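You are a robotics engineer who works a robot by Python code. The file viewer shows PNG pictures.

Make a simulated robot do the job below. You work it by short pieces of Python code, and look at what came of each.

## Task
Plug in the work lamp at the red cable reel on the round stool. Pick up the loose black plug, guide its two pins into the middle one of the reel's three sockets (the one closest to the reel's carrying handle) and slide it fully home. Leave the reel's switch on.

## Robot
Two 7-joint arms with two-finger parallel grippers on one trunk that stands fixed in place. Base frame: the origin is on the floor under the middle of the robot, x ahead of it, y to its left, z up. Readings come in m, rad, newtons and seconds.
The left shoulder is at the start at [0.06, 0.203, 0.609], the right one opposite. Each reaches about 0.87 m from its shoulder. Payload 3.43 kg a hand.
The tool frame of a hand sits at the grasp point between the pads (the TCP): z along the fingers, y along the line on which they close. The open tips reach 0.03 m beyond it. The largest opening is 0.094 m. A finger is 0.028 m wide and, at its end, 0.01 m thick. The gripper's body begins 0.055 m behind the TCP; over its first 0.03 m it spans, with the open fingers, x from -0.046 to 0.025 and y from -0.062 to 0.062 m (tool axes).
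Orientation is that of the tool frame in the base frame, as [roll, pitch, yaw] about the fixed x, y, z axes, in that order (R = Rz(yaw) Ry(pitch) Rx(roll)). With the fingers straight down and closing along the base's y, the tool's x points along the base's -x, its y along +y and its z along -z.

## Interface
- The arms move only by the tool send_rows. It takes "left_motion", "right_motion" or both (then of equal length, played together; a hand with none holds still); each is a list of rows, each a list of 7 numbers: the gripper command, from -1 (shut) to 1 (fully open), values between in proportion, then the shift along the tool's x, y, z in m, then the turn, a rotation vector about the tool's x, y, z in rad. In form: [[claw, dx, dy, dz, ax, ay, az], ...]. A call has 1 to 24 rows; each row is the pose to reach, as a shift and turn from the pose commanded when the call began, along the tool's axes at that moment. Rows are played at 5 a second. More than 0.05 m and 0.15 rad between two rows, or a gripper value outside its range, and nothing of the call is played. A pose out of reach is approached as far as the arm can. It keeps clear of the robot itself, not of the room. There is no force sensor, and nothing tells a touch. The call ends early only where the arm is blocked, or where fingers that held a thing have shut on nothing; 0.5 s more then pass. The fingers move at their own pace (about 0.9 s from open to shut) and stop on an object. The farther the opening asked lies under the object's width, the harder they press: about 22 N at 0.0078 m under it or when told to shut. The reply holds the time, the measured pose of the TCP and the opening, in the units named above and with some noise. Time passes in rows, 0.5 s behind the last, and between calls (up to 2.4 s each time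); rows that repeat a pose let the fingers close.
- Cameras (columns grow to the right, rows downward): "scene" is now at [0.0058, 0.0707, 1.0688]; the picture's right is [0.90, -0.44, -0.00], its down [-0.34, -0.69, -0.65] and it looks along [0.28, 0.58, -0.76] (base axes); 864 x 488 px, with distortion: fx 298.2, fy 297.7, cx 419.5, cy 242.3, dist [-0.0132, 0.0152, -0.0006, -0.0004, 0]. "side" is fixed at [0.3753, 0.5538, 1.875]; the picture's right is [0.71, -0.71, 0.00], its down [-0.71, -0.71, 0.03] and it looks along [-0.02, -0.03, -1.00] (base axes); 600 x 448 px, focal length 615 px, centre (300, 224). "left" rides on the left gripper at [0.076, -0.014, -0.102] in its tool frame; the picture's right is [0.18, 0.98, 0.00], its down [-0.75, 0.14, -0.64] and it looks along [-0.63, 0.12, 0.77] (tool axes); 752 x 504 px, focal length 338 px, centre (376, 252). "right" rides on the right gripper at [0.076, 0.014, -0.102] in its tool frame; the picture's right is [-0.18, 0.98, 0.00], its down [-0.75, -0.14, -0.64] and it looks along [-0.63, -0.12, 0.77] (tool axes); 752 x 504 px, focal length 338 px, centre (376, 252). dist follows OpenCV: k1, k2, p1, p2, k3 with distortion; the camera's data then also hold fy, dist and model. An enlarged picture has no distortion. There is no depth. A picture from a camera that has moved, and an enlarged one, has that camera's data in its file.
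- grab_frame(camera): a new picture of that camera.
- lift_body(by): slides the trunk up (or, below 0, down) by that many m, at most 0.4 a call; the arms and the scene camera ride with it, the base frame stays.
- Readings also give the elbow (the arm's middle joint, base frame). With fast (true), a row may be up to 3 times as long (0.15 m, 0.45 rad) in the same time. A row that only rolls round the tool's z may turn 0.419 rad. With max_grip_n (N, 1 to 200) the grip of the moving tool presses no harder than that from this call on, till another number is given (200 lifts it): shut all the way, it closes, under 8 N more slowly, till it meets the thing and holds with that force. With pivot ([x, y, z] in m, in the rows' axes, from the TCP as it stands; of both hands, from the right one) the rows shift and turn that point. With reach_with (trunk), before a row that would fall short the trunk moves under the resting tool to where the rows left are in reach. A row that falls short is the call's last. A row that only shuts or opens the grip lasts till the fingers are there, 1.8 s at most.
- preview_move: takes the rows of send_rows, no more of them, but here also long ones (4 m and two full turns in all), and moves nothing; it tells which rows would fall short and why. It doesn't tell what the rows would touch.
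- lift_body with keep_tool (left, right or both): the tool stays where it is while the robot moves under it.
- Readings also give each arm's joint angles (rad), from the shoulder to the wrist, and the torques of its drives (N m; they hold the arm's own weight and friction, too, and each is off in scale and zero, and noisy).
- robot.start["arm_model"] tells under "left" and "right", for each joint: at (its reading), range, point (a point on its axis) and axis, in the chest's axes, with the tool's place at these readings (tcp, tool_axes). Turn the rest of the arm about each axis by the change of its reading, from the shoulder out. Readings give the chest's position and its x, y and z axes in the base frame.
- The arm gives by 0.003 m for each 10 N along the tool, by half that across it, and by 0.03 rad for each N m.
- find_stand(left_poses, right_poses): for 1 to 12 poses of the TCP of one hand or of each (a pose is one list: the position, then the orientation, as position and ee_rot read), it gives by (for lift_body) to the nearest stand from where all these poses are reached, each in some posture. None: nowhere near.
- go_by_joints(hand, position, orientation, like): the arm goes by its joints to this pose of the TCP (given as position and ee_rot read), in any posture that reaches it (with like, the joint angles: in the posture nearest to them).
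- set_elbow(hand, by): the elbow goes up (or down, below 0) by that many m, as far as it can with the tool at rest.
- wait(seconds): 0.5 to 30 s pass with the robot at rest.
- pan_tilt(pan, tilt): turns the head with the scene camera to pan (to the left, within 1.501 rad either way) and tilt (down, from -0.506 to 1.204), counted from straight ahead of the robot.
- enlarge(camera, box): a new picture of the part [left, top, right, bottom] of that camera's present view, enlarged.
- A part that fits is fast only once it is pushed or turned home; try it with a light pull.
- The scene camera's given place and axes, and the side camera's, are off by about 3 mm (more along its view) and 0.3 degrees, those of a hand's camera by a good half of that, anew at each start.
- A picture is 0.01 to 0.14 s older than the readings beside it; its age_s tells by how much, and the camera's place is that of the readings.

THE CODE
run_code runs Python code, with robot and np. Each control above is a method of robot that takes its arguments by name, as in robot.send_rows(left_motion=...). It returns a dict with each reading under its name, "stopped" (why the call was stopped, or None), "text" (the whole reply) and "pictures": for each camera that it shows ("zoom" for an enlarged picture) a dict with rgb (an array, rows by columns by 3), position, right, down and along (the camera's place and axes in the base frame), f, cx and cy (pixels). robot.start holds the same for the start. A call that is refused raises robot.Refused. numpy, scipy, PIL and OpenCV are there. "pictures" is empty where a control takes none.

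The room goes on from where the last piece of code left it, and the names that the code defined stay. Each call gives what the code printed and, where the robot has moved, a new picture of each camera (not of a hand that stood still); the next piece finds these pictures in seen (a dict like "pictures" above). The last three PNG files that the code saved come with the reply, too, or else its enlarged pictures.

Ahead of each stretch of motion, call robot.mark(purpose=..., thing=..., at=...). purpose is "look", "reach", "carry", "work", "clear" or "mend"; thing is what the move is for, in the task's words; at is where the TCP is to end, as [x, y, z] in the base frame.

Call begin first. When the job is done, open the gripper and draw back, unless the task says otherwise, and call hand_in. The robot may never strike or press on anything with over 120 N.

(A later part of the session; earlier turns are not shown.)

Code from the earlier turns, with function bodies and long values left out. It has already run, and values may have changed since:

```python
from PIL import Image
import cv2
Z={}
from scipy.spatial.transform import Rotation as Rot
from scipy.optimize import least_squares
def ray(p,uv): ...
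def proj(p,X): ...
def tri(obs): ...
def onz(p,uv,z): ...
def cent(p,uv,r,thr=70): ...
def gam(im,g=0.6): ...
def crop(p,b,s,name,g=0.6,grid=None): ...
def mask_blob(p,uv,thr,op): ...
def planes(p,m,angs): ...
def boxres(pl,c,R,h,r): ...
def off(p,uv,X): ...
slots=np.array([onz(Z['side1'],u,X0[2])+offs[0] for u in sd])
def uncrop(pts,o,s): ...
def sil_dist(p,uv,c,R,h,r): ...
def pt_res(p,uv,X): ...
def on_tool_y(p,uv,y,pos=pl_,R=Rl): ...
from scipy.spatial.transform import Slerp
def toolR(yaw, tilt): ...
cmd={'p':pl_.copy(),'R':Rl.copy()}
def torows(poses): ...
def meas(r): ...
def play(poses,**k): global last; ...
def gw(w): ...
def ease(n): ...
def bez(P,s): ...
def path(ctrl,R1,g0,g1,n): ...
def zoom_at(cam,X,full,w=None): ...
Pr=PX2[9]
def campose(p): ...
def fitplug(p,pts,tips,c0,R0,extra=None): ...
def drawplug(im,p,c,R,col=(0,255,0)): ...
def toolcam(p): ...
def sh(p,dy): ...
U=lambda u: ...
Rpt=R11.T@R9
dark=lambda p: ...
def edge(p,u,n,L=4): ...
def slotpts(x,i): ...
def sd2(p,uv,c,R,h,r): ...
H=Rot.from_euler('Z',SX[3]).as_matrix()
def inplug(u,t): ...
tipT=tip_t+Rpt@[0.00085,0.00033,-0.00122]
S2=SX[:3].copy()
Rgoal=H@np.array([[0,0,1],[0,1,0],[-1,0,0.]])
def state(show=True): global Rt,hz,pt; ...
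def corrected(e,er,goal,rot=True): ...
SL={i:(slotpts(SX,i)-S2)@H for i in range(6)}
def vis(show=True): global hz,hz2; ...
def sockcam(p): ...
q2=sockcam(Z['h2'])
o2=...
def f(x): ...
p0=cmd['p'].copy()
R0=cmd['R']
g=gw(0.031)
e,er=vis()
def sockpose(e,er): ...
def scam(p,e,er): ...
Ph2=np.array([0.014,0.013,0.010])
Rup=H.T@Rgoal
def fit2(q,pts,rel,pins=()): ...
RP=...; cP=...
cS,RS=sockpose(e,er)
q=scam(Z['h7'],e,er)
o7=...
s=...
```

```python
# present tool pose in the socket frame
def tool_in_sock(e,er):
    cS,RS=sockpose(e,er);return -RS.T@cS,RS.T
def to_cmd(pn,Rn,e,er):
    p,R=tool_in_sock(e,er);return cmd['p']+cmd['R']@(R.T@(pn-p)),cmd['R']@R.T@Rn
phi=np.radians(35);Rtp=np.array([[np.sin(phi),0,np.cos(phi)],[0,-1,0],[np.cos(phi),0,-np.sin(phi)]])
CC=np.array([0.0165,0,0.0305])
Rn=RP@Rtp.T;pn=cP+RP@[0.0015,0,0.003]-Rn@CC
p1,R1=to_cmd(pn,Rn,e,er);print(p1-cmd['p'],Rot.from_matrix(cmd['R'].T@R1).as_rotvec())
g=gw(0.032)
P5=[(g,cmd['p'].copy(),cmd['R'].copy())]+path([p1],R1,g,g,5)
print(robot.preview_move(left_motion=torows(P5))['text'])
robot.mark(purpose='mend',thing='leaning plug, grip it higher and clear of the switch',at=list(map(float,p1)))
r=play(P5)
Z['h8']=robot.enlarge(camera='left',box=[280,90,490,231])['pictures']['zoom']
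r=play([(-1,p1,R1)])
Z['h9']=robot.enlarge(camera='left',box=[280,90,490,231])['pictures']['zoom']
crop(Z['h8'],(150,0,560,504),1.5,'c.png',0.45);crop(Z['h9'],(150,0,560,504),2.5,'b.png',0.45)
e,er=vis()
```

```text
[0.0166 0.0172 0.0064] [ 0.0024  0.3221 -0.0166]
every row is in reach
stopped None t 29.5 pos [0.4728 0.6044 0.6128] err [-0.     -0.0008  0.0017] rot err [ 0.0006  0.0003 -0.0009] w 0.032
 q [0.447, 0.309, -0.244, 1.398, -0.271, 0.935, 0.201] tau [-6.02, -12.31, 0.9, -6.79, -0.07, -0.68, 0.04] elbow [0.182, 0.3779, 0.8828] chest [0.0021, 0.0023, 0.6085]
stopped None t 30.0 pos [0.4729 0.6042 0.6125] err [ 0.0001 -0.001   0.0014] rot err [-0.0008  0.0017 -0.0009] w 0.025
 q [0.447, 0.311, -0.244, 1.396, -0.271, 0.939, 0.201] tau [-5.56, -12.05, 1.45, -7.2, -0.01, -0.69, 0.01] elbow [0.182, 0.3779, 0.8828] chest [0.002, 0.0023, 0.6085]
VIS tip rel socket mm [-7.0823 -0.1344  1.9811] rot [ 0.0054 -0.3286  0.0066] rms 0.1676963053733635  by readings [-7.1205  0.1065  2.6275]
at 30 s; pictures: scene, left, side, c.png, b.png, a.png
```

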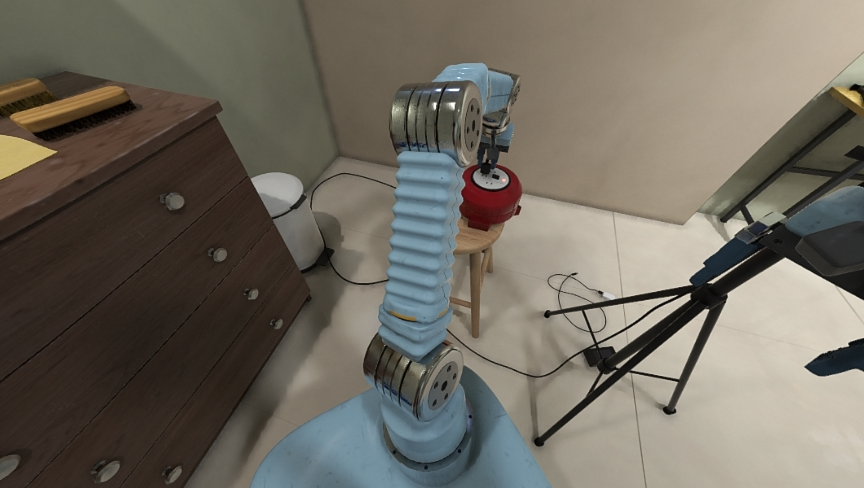

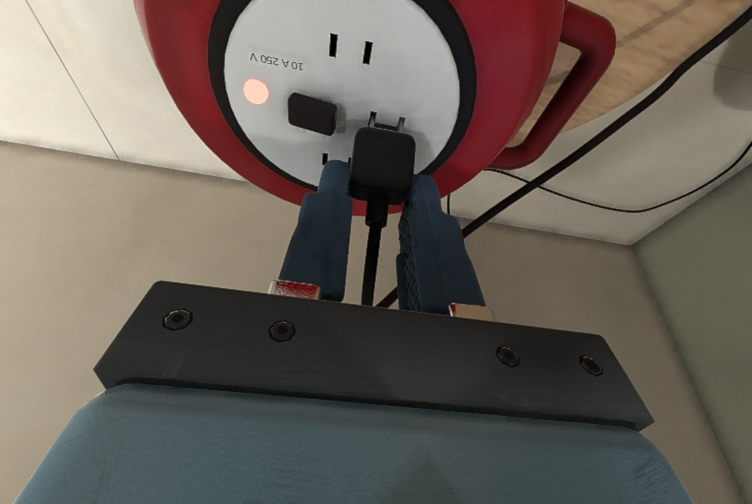

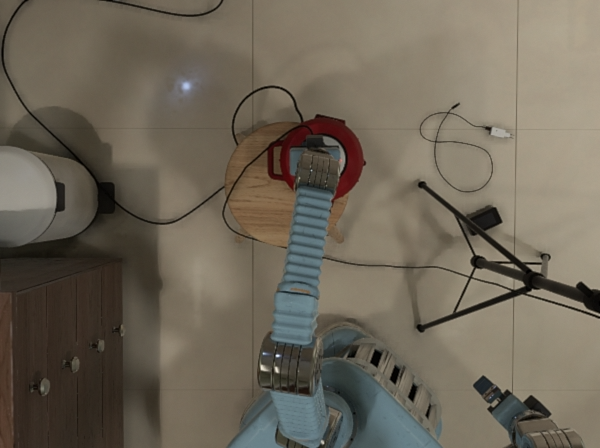

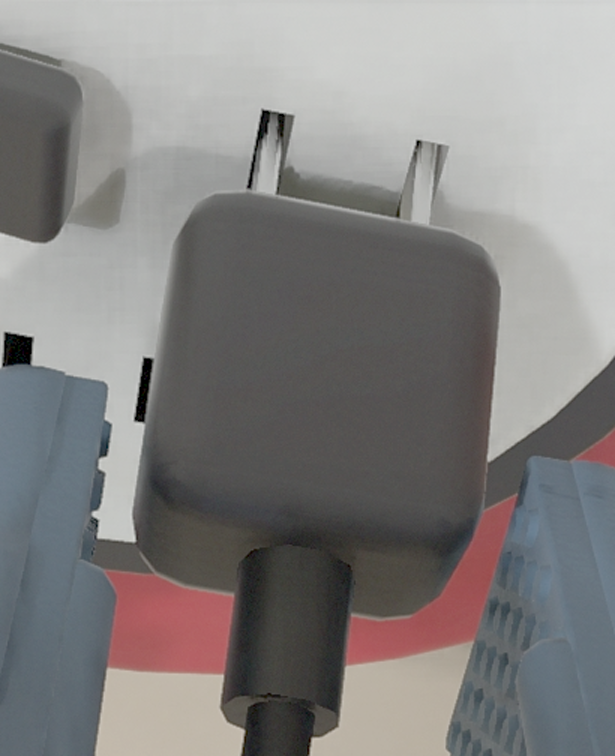

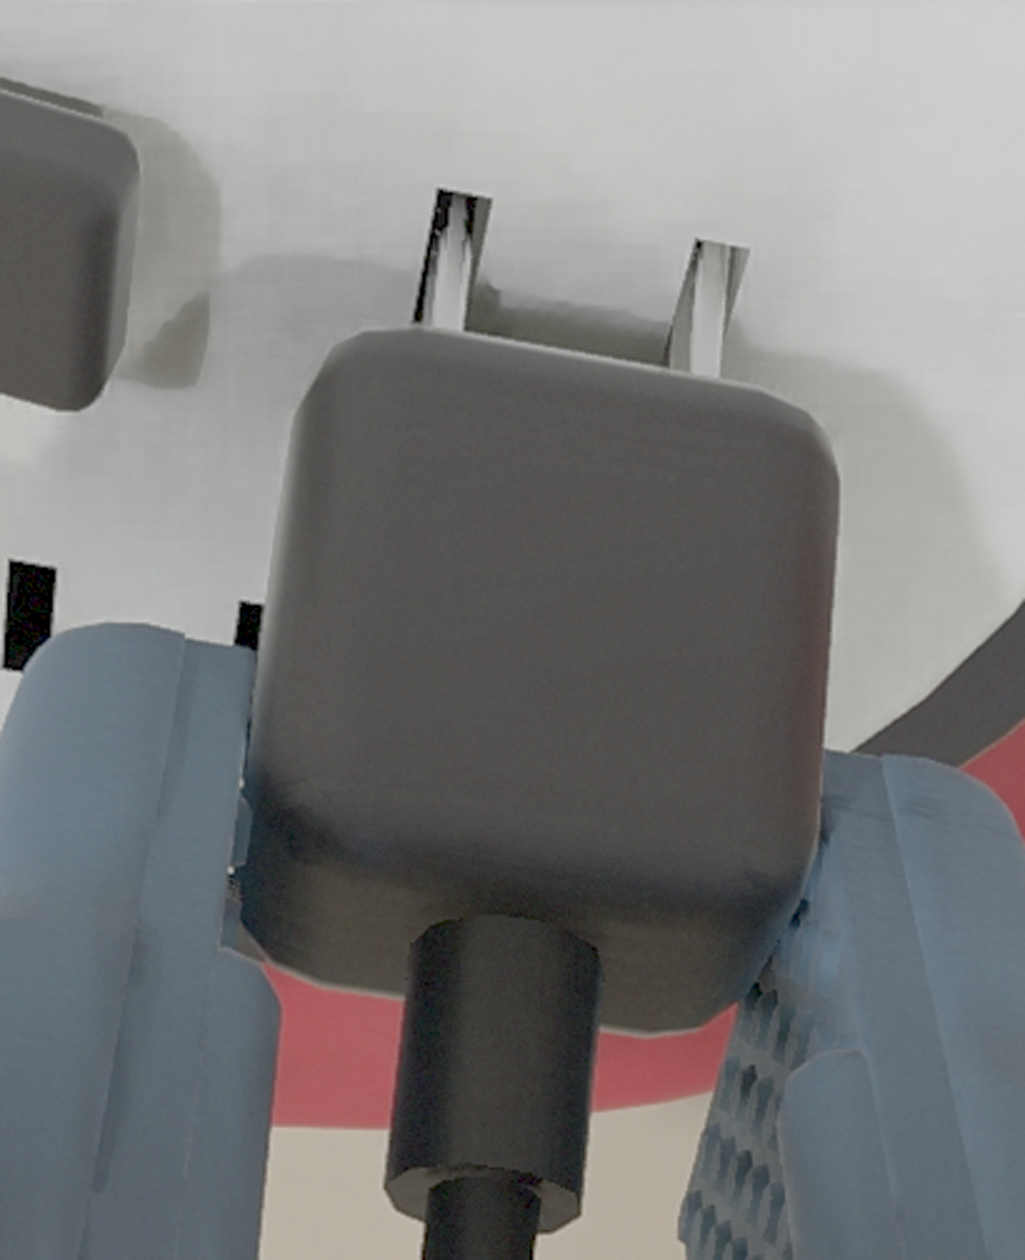

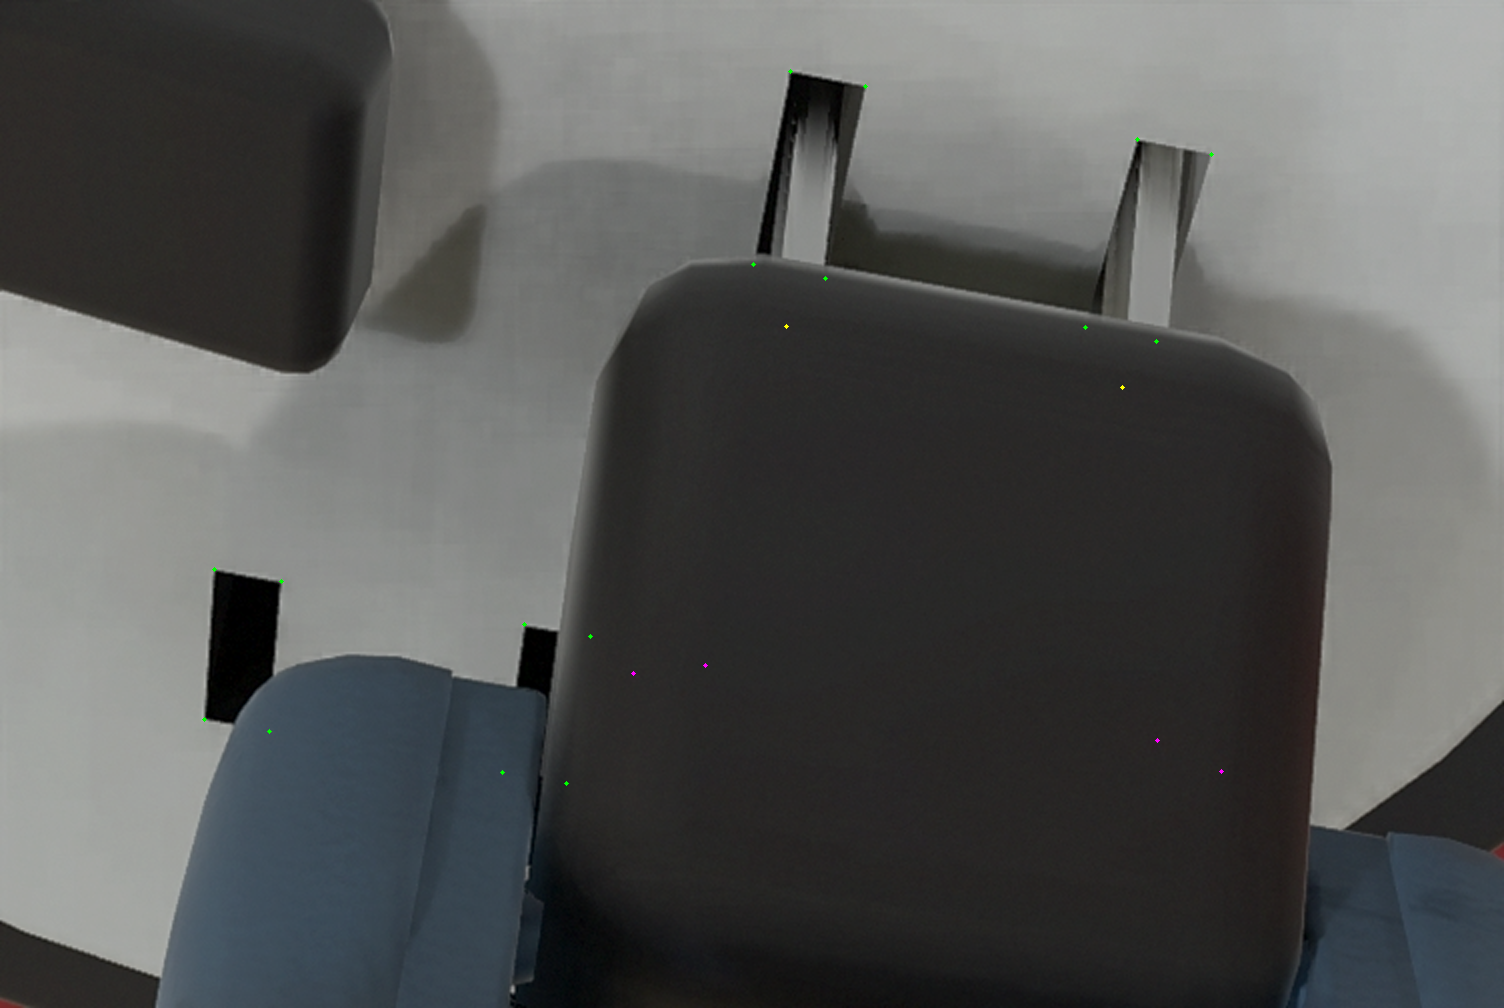

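```python
q=scam(Z['h9'],e,er)
cP,RP=fit2(q,uncrop([(297,410),(332,347),(364,331),(412,326),(580,352),(757,386),(805,410),(828,440),(840,482),(825,745),(817,850),(748,990),(700,1027),(655,1035),(612,1031),(390,993),(325,985),(268,962),(264,600)],(150,0),2.5),uncrop((483,1202),(150,0),2.5))
pT,RT=tool_in_sock(e,er)
cN=RT.T@(cP-pT);RN=RT.T@RP;print(cN,RN,'CC in plug',RN.T@(CC-cN)*1000)
```

```text
rms 0.11836737306125458 centre [-8.1751 -0.3259 19.6336] tilt deg [  1.2778 -19.4345  -0.3155] tip [ 1.8077  0.3026 -8.6498] mouth [-1.2453  0.1104  0.    ]
[0.0126 0.0003 0.0323] [[ 0.5915 -0.002   0.8063]
 [-0.0183 -0.9998  0.011 ]
 [ 0.8061 -0.0212 -0.5915]] CC in plug [0.8233 0.3048 4.2105]
at 30 s; pictures: none, as the robot has not moved
```

```python
phi=np.arctan2(RN[0,0],RN[2,0]);RN=Rot.from_rotvec([0,phi-np.arctan2(Rpt[0,0],Rpt[2,0]),0]).as_matrix()@Rpt
piv=cN+RN@[0.0245,0,0];a0=pT+RT@piv;print(a0*1000)
Rn=Rup@RN.T;a1=np.array([0,0,a0[2]-0.0005])
sl=Slerp([0,1],Rot.from_matrix([RT,Rn]));P6=[]
for s_ in ease(7):
    R=sl(min(s_,1)).as_matrix();P6.append((-1,)+to_cmd(a0+(a1-a0)*s_-R@piv,R,e,er))
robot.mark(purpose='work',thing='set the plug upright in the middle socket',at=list(map(float,P6[-1][1])))
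r=play(P6)
def look():
    global e,er,pT,RT,hb
    e,er=vis();pT,RT=tool_in_sock(e,er)
    print('tip if no slip',(pT+RT@(cN+RN@[.03,0,0]))*1000,'lean',np.degrees(Rot.from_matrix(RT@RN@Rup.T).as_rotvec()),'finger corner',(pT+RT@CC)*1000)
    hb=robot.enlarge(camera='left',box=[280,90,490,231])['pictures']['zoom']
    im=cv2.resize(gam(hb['rgb'][:,0:560],0.45),None,fx=2.5,fy=2.5,interpolation=cv2.INTER_CUBIC)
    for u in [(297,410),(332,347),(364,331),(412,326),(757,386),(805,410),(840,482),(817,850),(700,1027),(655,1035),(325,985),(483,1202)]: cv2.circle(im,(u[0]+375,u[1]),3,(0,255,0),-1)
    Image.fromarray(im).save('b.png')
look()
```

```text
[-0.0203 -0.1683 -3.4688]
stopped None t 31.9 pos [0.4586 0.5918 0.6117] err [-0.0006  0.0011  0.0008] rot err [ 0.0037 -0.0046 -0.0019] w 0.025
 q [0.304, 0.119, -0.349, 1.812, -0.67, 0.424, 0.571] tau [-5.32, -9.19, 2.0, -5.95, 0.14, -0.5, -0.04] elbow [0.1277, 0.3486, 0.9149] chest [0.002, 0.0023, 0.6085]
VIS tip rel socket mm [-5.6611 -0.0025  3.4371] rot [-0.0007  0.0204 -0.0002] rms 0.9974344510604213  by readings [-6.649   0.9743  4.185 ]
tip if no slip [-0.9418 -0.1223 -9.5984] lean [-0.0437  0.5518 -0.0081] finger corner [ 3.5537  0.1539 19.5401]
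at 32 s; pictures: scene, left, side, a.png, b.png
```

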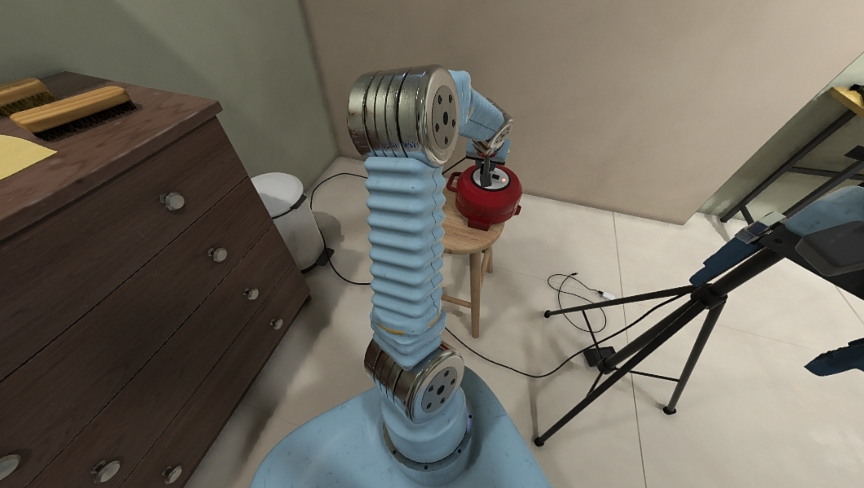

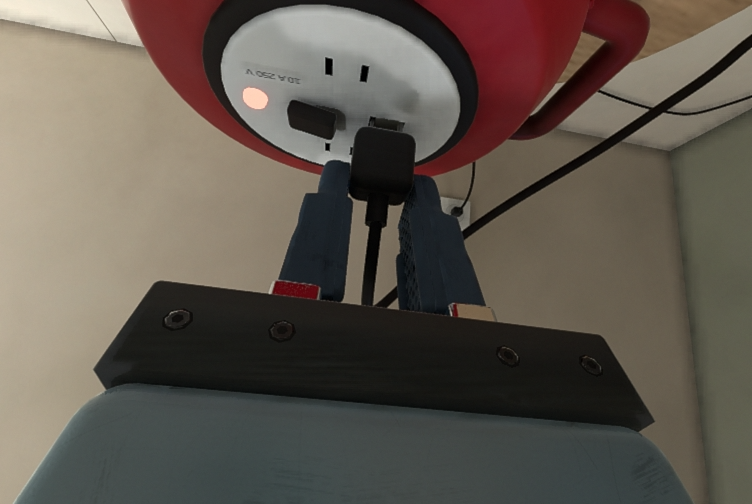

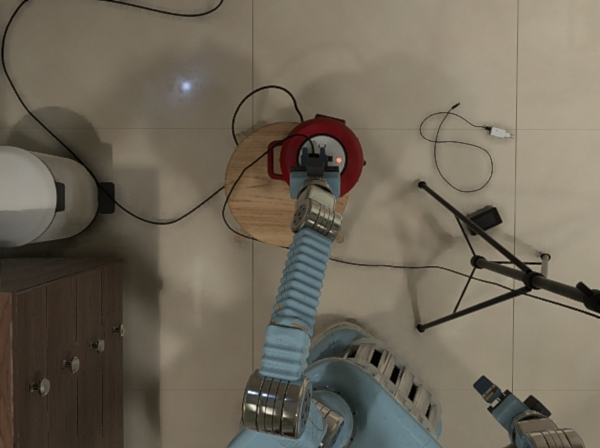

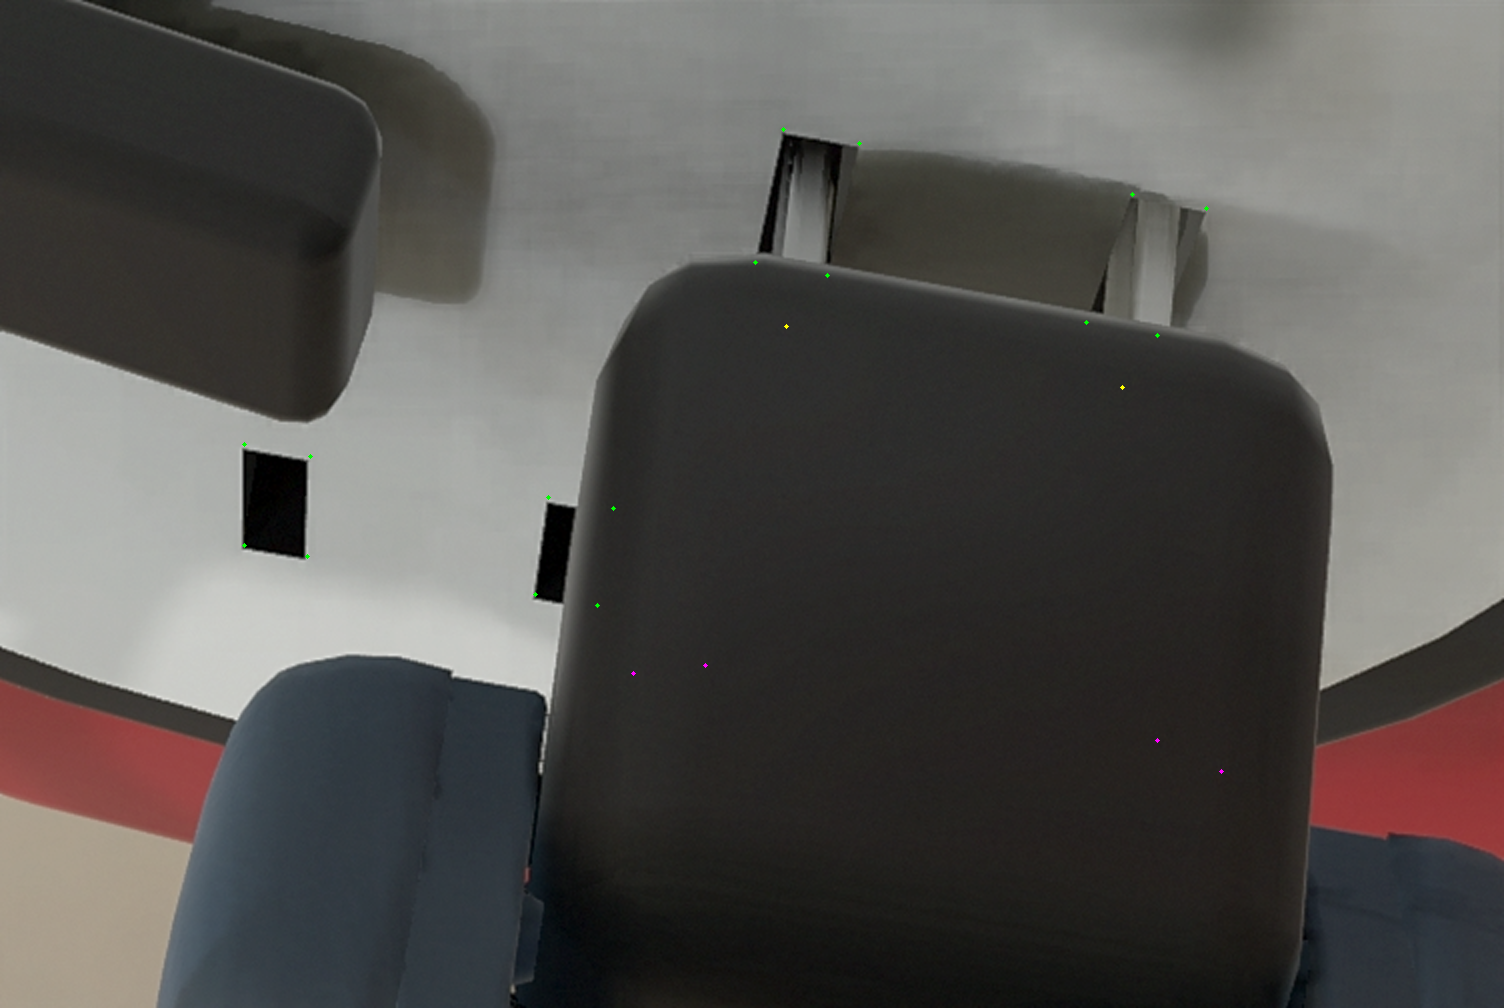

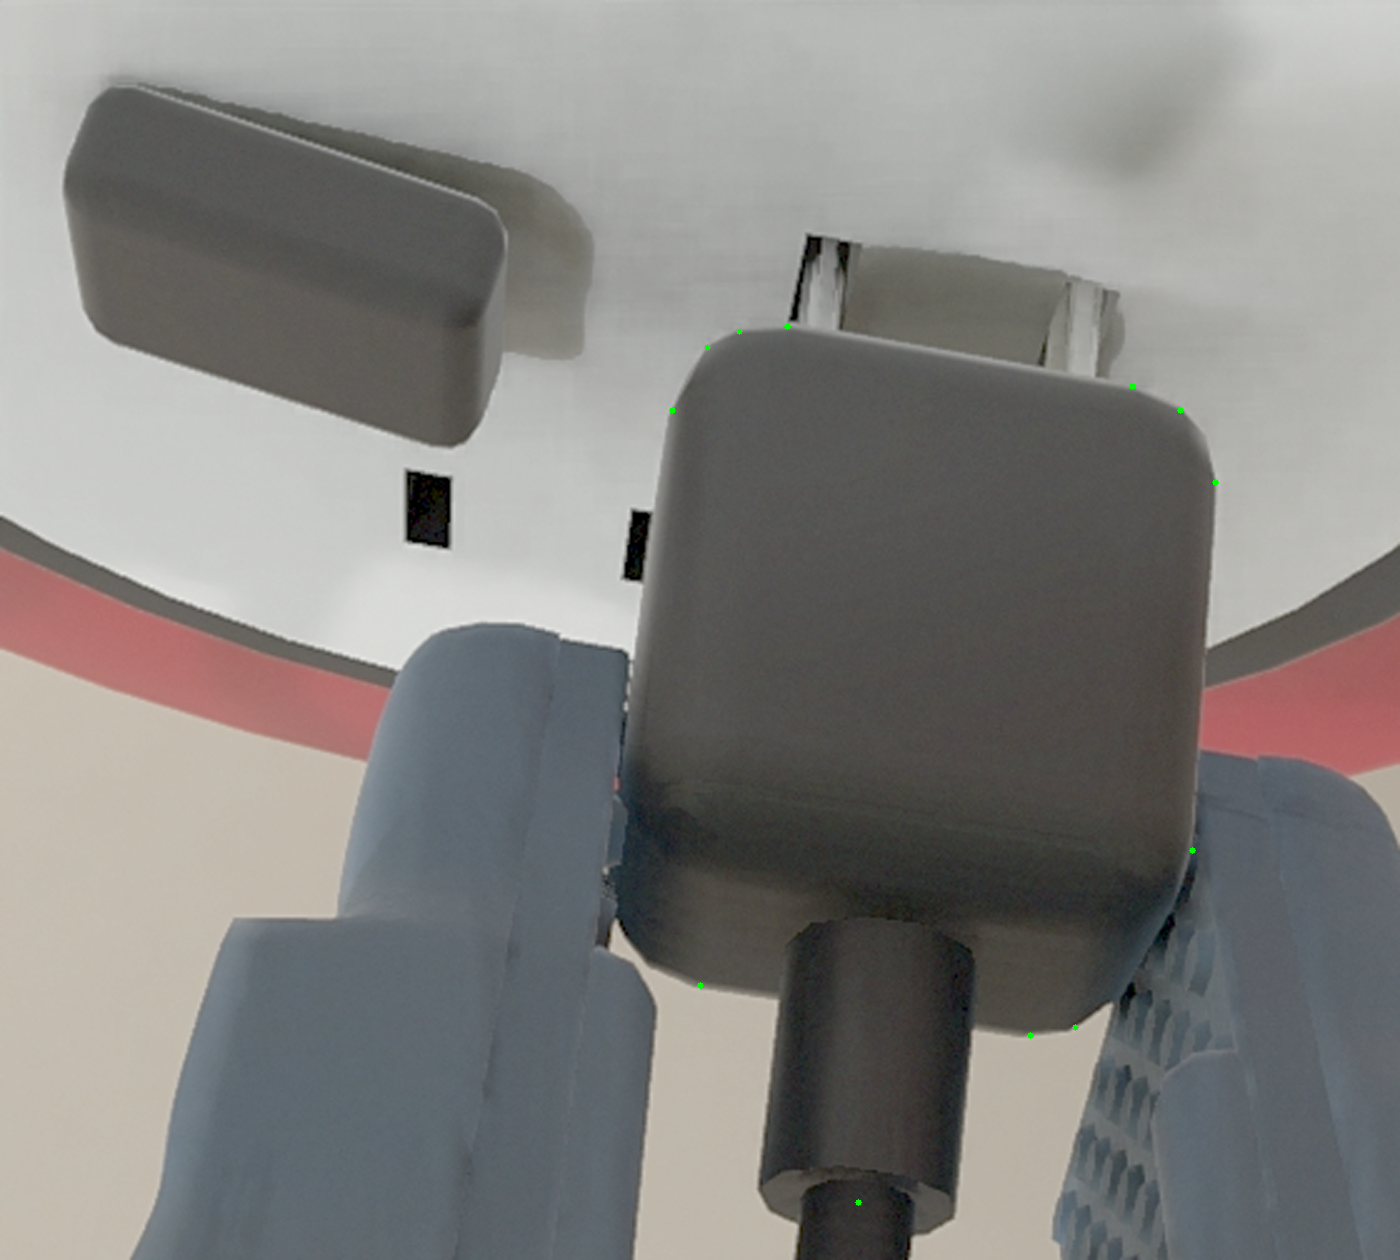

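```python
def vis(show=True):
    global hz,hz2
    hz=robot.enlarge(camera='left',box=[305,105,430,189])['pictures']['zoom']
    pt,Rt=campose(hz)
    full=robot.grab_frame(camera='left')['pictures']['left']
    hz2=zoom_at('left',(slots[0]+slots[1])/2+[0.003,0.003,0],full)
    a,b=toolcam(hz),toolcam(hz2)
    R0=Rt.T@H;c0=Rt.T@(S2-pt)
    g=(hz2['rgb'].max(2)<35).astype(np.uint8);n,l,st,ce=cv2.connectedComponentsWithStats(g)
    ce=ce[(st[:,4]>1500)&(st[:,4]<9000)];u=proj(b,c0+R0@SL[0].mean(0));m=ce[np.argmin(np.linalg.norm(ce-u,axis=1))]
    c0=c0-off(b,m,c0+R0@SL[0].mean(0));x=np.r_[c0,0,0,0]
    use=[(b,i,k,(.15,.85)) for i in(0,1) for k in range(4)]+[(a,5,0,(.2,.8)),(a,5,1,(.1,.3)),(a,5,3,(.5,.9))]
    for L in (10,6,4):
        R=Rot.from_rotvec(x[3:]).as_matrix()@R0;obs=[]
        for p,i,k,(t0,t1) in use:
            q=proj(p,x[:3]+SL[i]@R.T);A_,B_=q[k],q[(k+1)%4];d=B_-A_
            for t in np.linspace(t0,t1,6): obs.append((p,i,k,edge(p,A_+d*t,(d[1],-d[0]),L)))
        def f(y):
            R=Rot.from_rotvec(y[3:]).as_matrix()@R0;res=[]
            for p,i,k,u in obs:
                q=proj(p,y[:3]+SL[i]@R.T);d=q[(k+1)%4]-q[k];d/=np.linalg.norm(d);v=u-q[k];res.append(d[0]*v[1]-d[1]*v[0])
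            return np.r_[res,y[3:]*150]
        s=least_squares(f,x,x_scale=[.001]*3+[.01]*3,loss='soft_l1',f_scale=0.5);x=s.x
    R=Rot.from_rotvec(x[3:]).as_matrix()@R0
    print('rms',np.std(s.fun))
    return R.T@(tipT-x[:3]),Rot.from_matrix(R.T@Rpt@(H.T@Rgoal).T).as_rotvec()
look()
pU=cmd['p'].copy()+H@[0.0004,0,0];RU=cmd['R'].copy()
robot.mark(purpose='work',thing='press the plug fully home',at=list(map(float,pU-[0,0,0.007])))
r=play(path([pU-[0,0,0.0105]],RU,-1,-1,7))
look()
```

```text
rms 0.19001941222328086
tip if no slip [-0.8256 -0.149  -9.697 ] lean [0.0093 0.3063 0.0616] finger corner [ 3.5446  0.1056 19.4607]
stopped None t 33.5 pos [0.4596 0.5918 0.6095] err [0.0006 0.0014 0.0091] rot err [ 0.0121 -0.0119 -0.0033] w 0.025
 q [0.3, 0.12, -0.36, 1.826, -0.695, 0.4, 0.593] tau [-1.02, -3.32, 0.37, -0.16, 0.36, 1.79, -0.06] elbow [0.1283, 0.3524, 0.916] chest [0.0014, 0.0015, 0.6087]
rms 0.16208616077430194
tip if no slip [ -0.5847  -0.1468 -11.7593] lean [-0.0105  0.9959  0.0471] finger corner [ 4.1362  0.1169 17.3436]
at 34 s; pictures: scene, side, b.png
```

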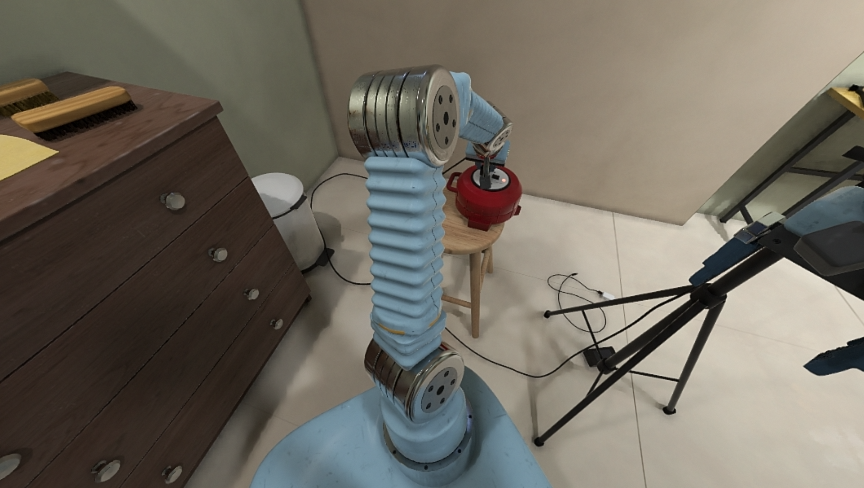

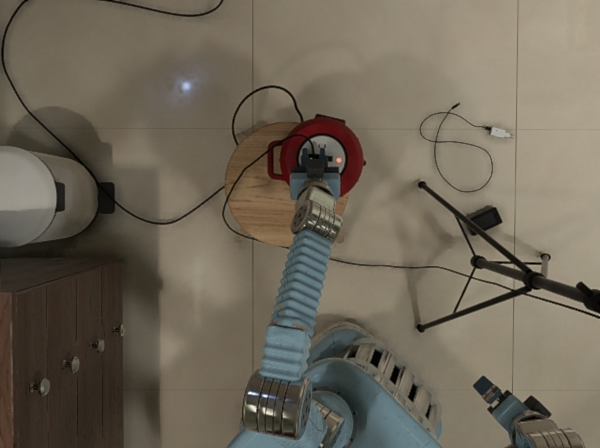

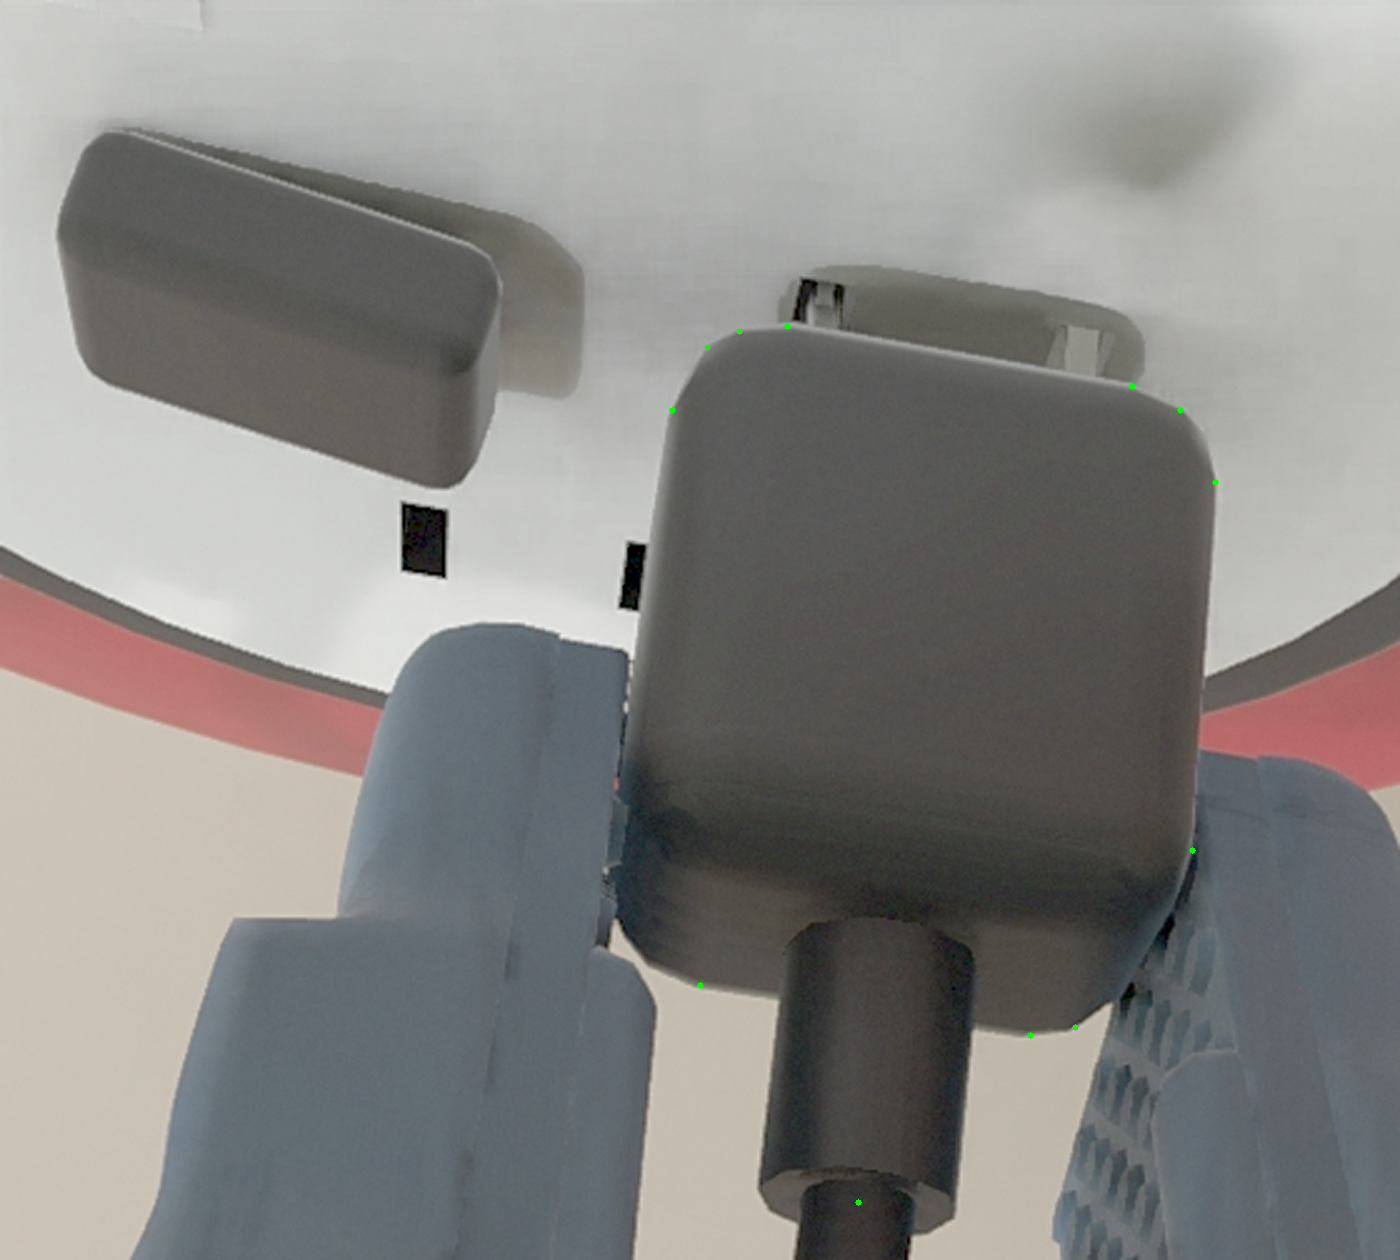

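```python
AM=robot.start['arm_model']['left']
def jac(qq):
    R=np.eye(3);t=np.zeros(3);ax=[];pp=[]
    for i in range(7):
        a=np.array(AM['axis'][i]);p=np.array(AM['point'][i]);ax.append(R@a);pp.append(R@p+t)
        Ri_=Rot.from_rotvec(a*(qq[i]-AM['at'][i])).as_matrix();t=R@(p-Ri_@p)+t;R=R@Ri_
    tcp=R@np.array(AM['tcp'])+t
    return ax,pp,tcp
tau0=np.array([-4.0,-9.17,1.9,-7.5,-0.06,-1.14,-0.05])
def force(r):
    ax,pp,tcp=jac(r['left_joint angles']);X=tcp+cmd['R']@(cN+RN@[.02,0,0])
    J=np.array([np.cross(a,X-p) for a,p in zip(ax,pp)])
    F=np.linalg.lstsq(J,np.array(r['left_joint torques'])-tau0,rcond=None)[0];return H.T@F
print('F',force(r))
r=play(path([cmd['p']-[0,0,0.005]],RU,-1,-1,4))
print('F',force(r));look()
```

```text
F [  7.1926  -1.4639 -12.0202]
stopped None t 34.4 pos [0.4599 0.5907 0.6059] err [0.0009 0.0003 0.0105] rot err [ 0.0121 -0.0119 -0.0033] w 0.025
 q [0.298, 0.126, -0.363, 1.831, -0.702, 0.391, 0.604] tau [-1.52, -1.84, 0.69, 0.98, 0.54, 1.88, 0.04] elbow [0.1299, 0.3542, 0.9141] chest [0.0013, 0.0015, 0.6087]
F [  7.2429  -0.1478 -14.5858]
rms 0.1703668369863219
tip if no slip [ -0.2683  -0.0153 -15.7879] lean [0.0105 0.9706 0.0373] finger corner [ 4.4398  0.2369 13.3171]
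at 34 s; pictures: scene, left, side, b.png
```

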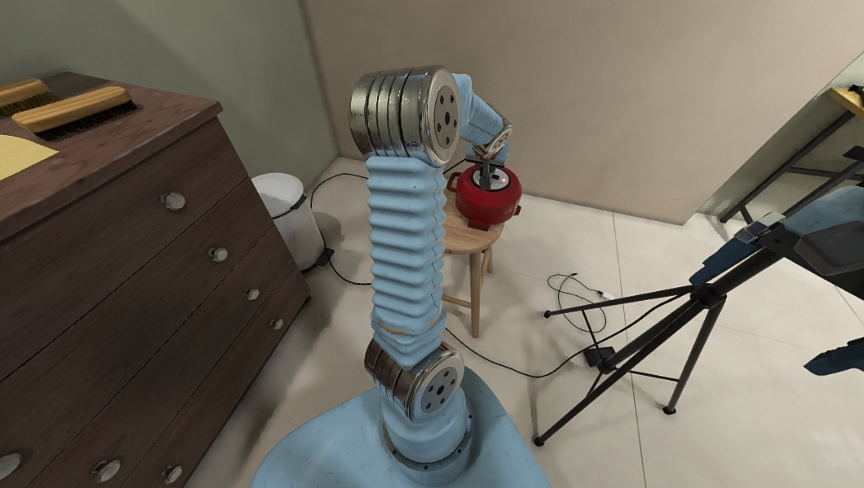

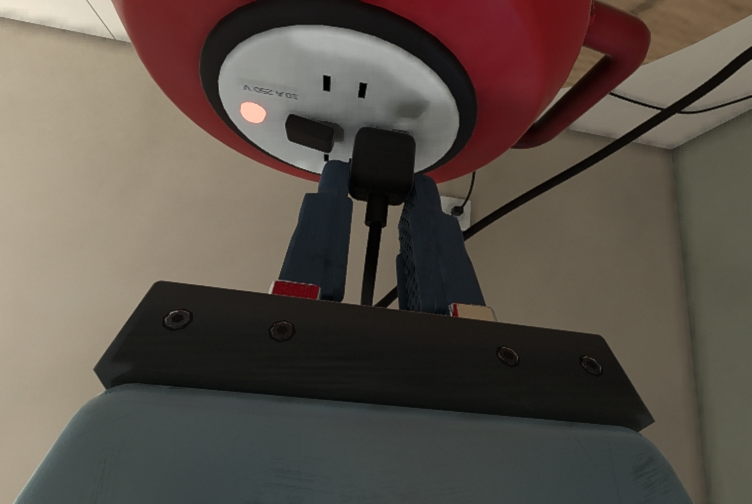

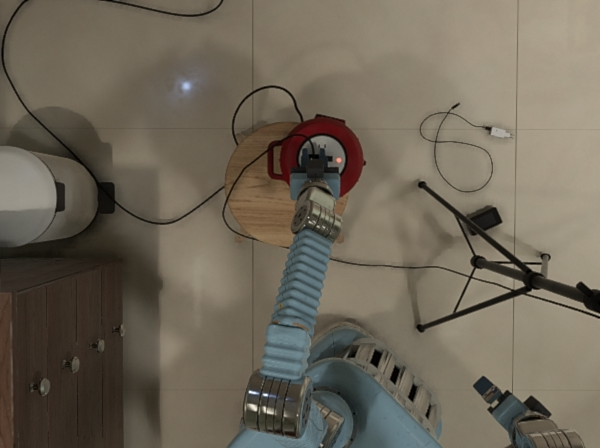

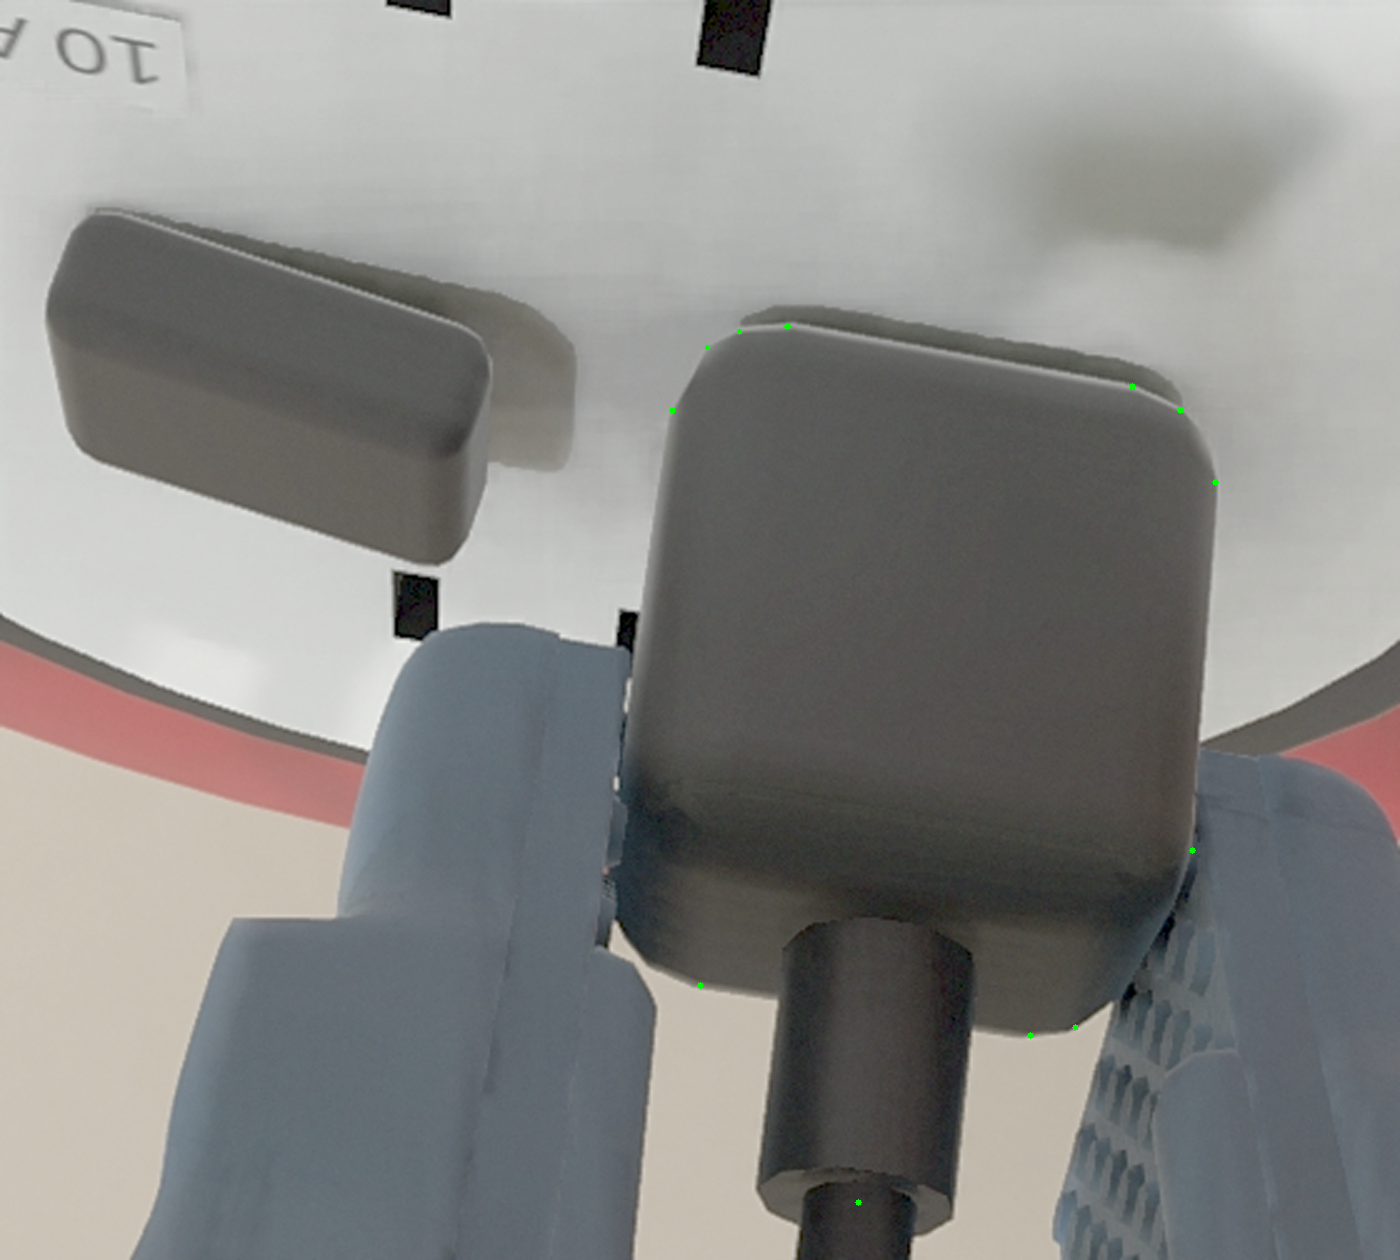

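```python
r=play(path([cmd['p']-[0,0,0.0025]],RU,-1,-1,2))
print('F',force(r));look()
```

```text
stopped None t 35.1 pos [0.46   0.5907 0.6057] err [0.001  0.0003 0.0128] rot err [ 0.0105 -0.0148 -0.0047] w 0.025
 q [0.302, 0.127, -0.363, 1.833, -0.696, 0.384, 0.599] tau [0.36, -0.11, -0.28, 2.55, 0.47, 2.89, 0.02] elbow [0.1299, 0.3542, 0.9141] chest [0.001, 0.0009, 0.6087]
F [  7.6531  -1.9205 -18.6227]
rms 0.19018834188100772
tip if no slip [ -0.3146   0.1847 -15.9142] lean [0.0894 0.9855 0.0088] finger corner [ 4.4011  0.3946 13.19  ]
at 35 s; pictures: scene, side, b.png
```

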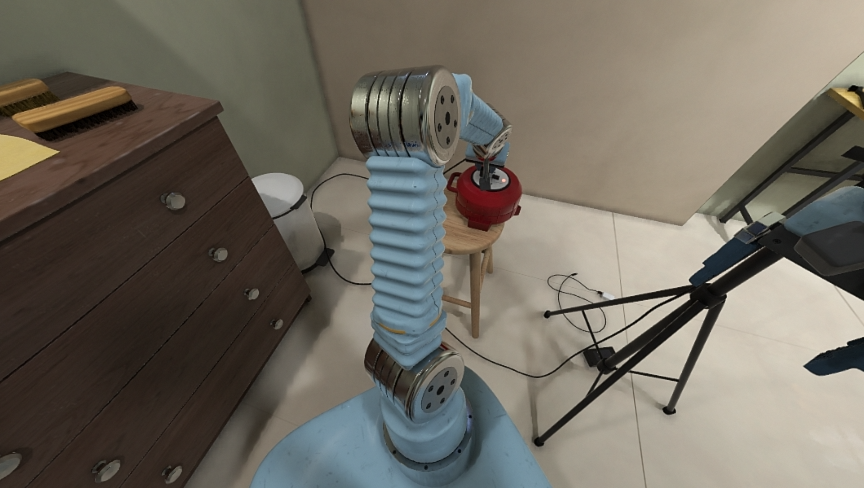

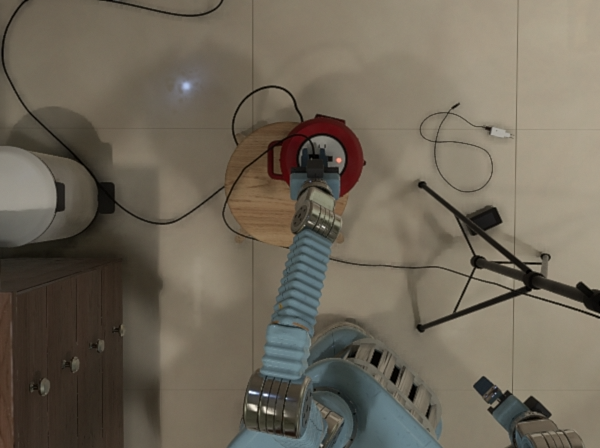

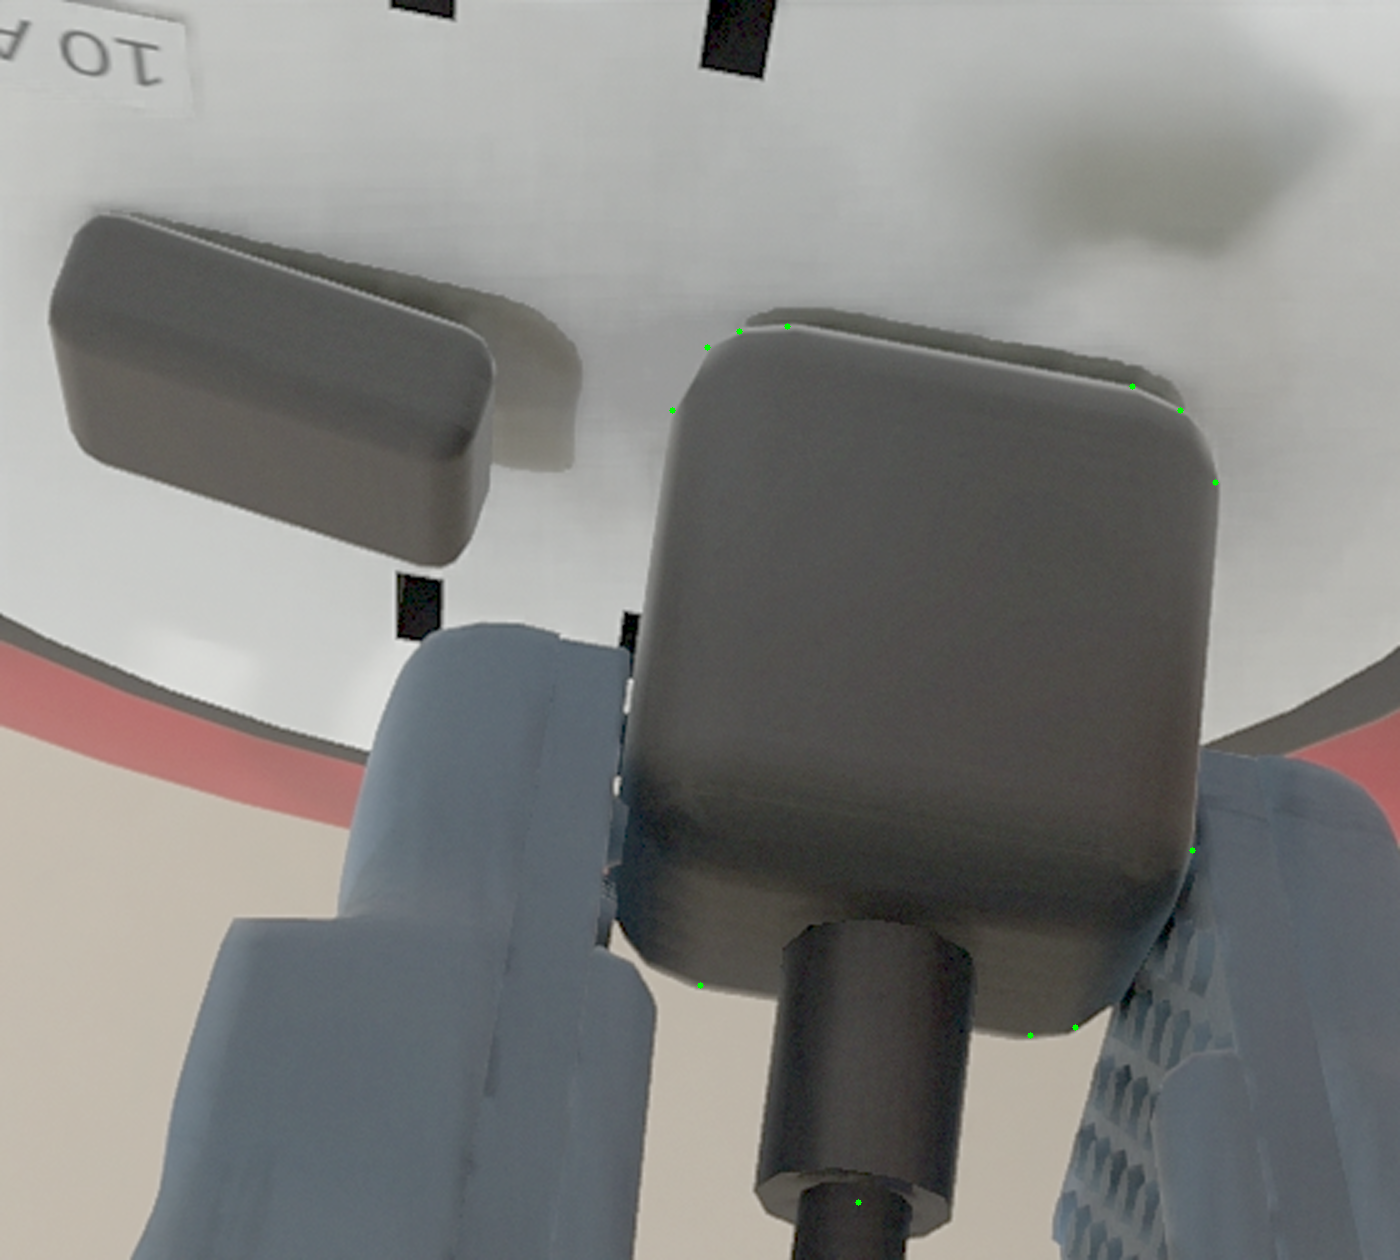

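```python
robot.mark(purpose='work',thing='light pull on the plug to check it holds',at=list(map(float,cmd['p']+[0,0,0.0145])))
r=play(path([cmd['p']+[0,0,0.0145]],RU,-1,-1,5))
print('F',force(r));look()
```

```text
stopped None t 36.2 pos [0.4601 0.591  0.6058] err [ 0.0011  0.0006 -0.0016] rot err [-0.0022 -0.0035 -0.0014] w 0.025
 q [0.305, 0.124, -0.354, 1.822, -0.672, 0.412, 0.574] tau [-5.01, -11.53, 2.22, -8.59, -0.26, -1.14, 0.02] elbow [0.1291, 0.3517, 0.9116] chest [0.0024, 0.0003, 0.6072]
F [2.8933 0.0218 5.2788]
rms 0.16338600691101315
tip if no slip [ -0.3366   0.2355 -16.0329] lean [ 0.1337  0.3048 -0.021 ] finger corner [ 4.0332  0.4206 13.1254]
at 36 s; pictures: scene, side, b.png
```

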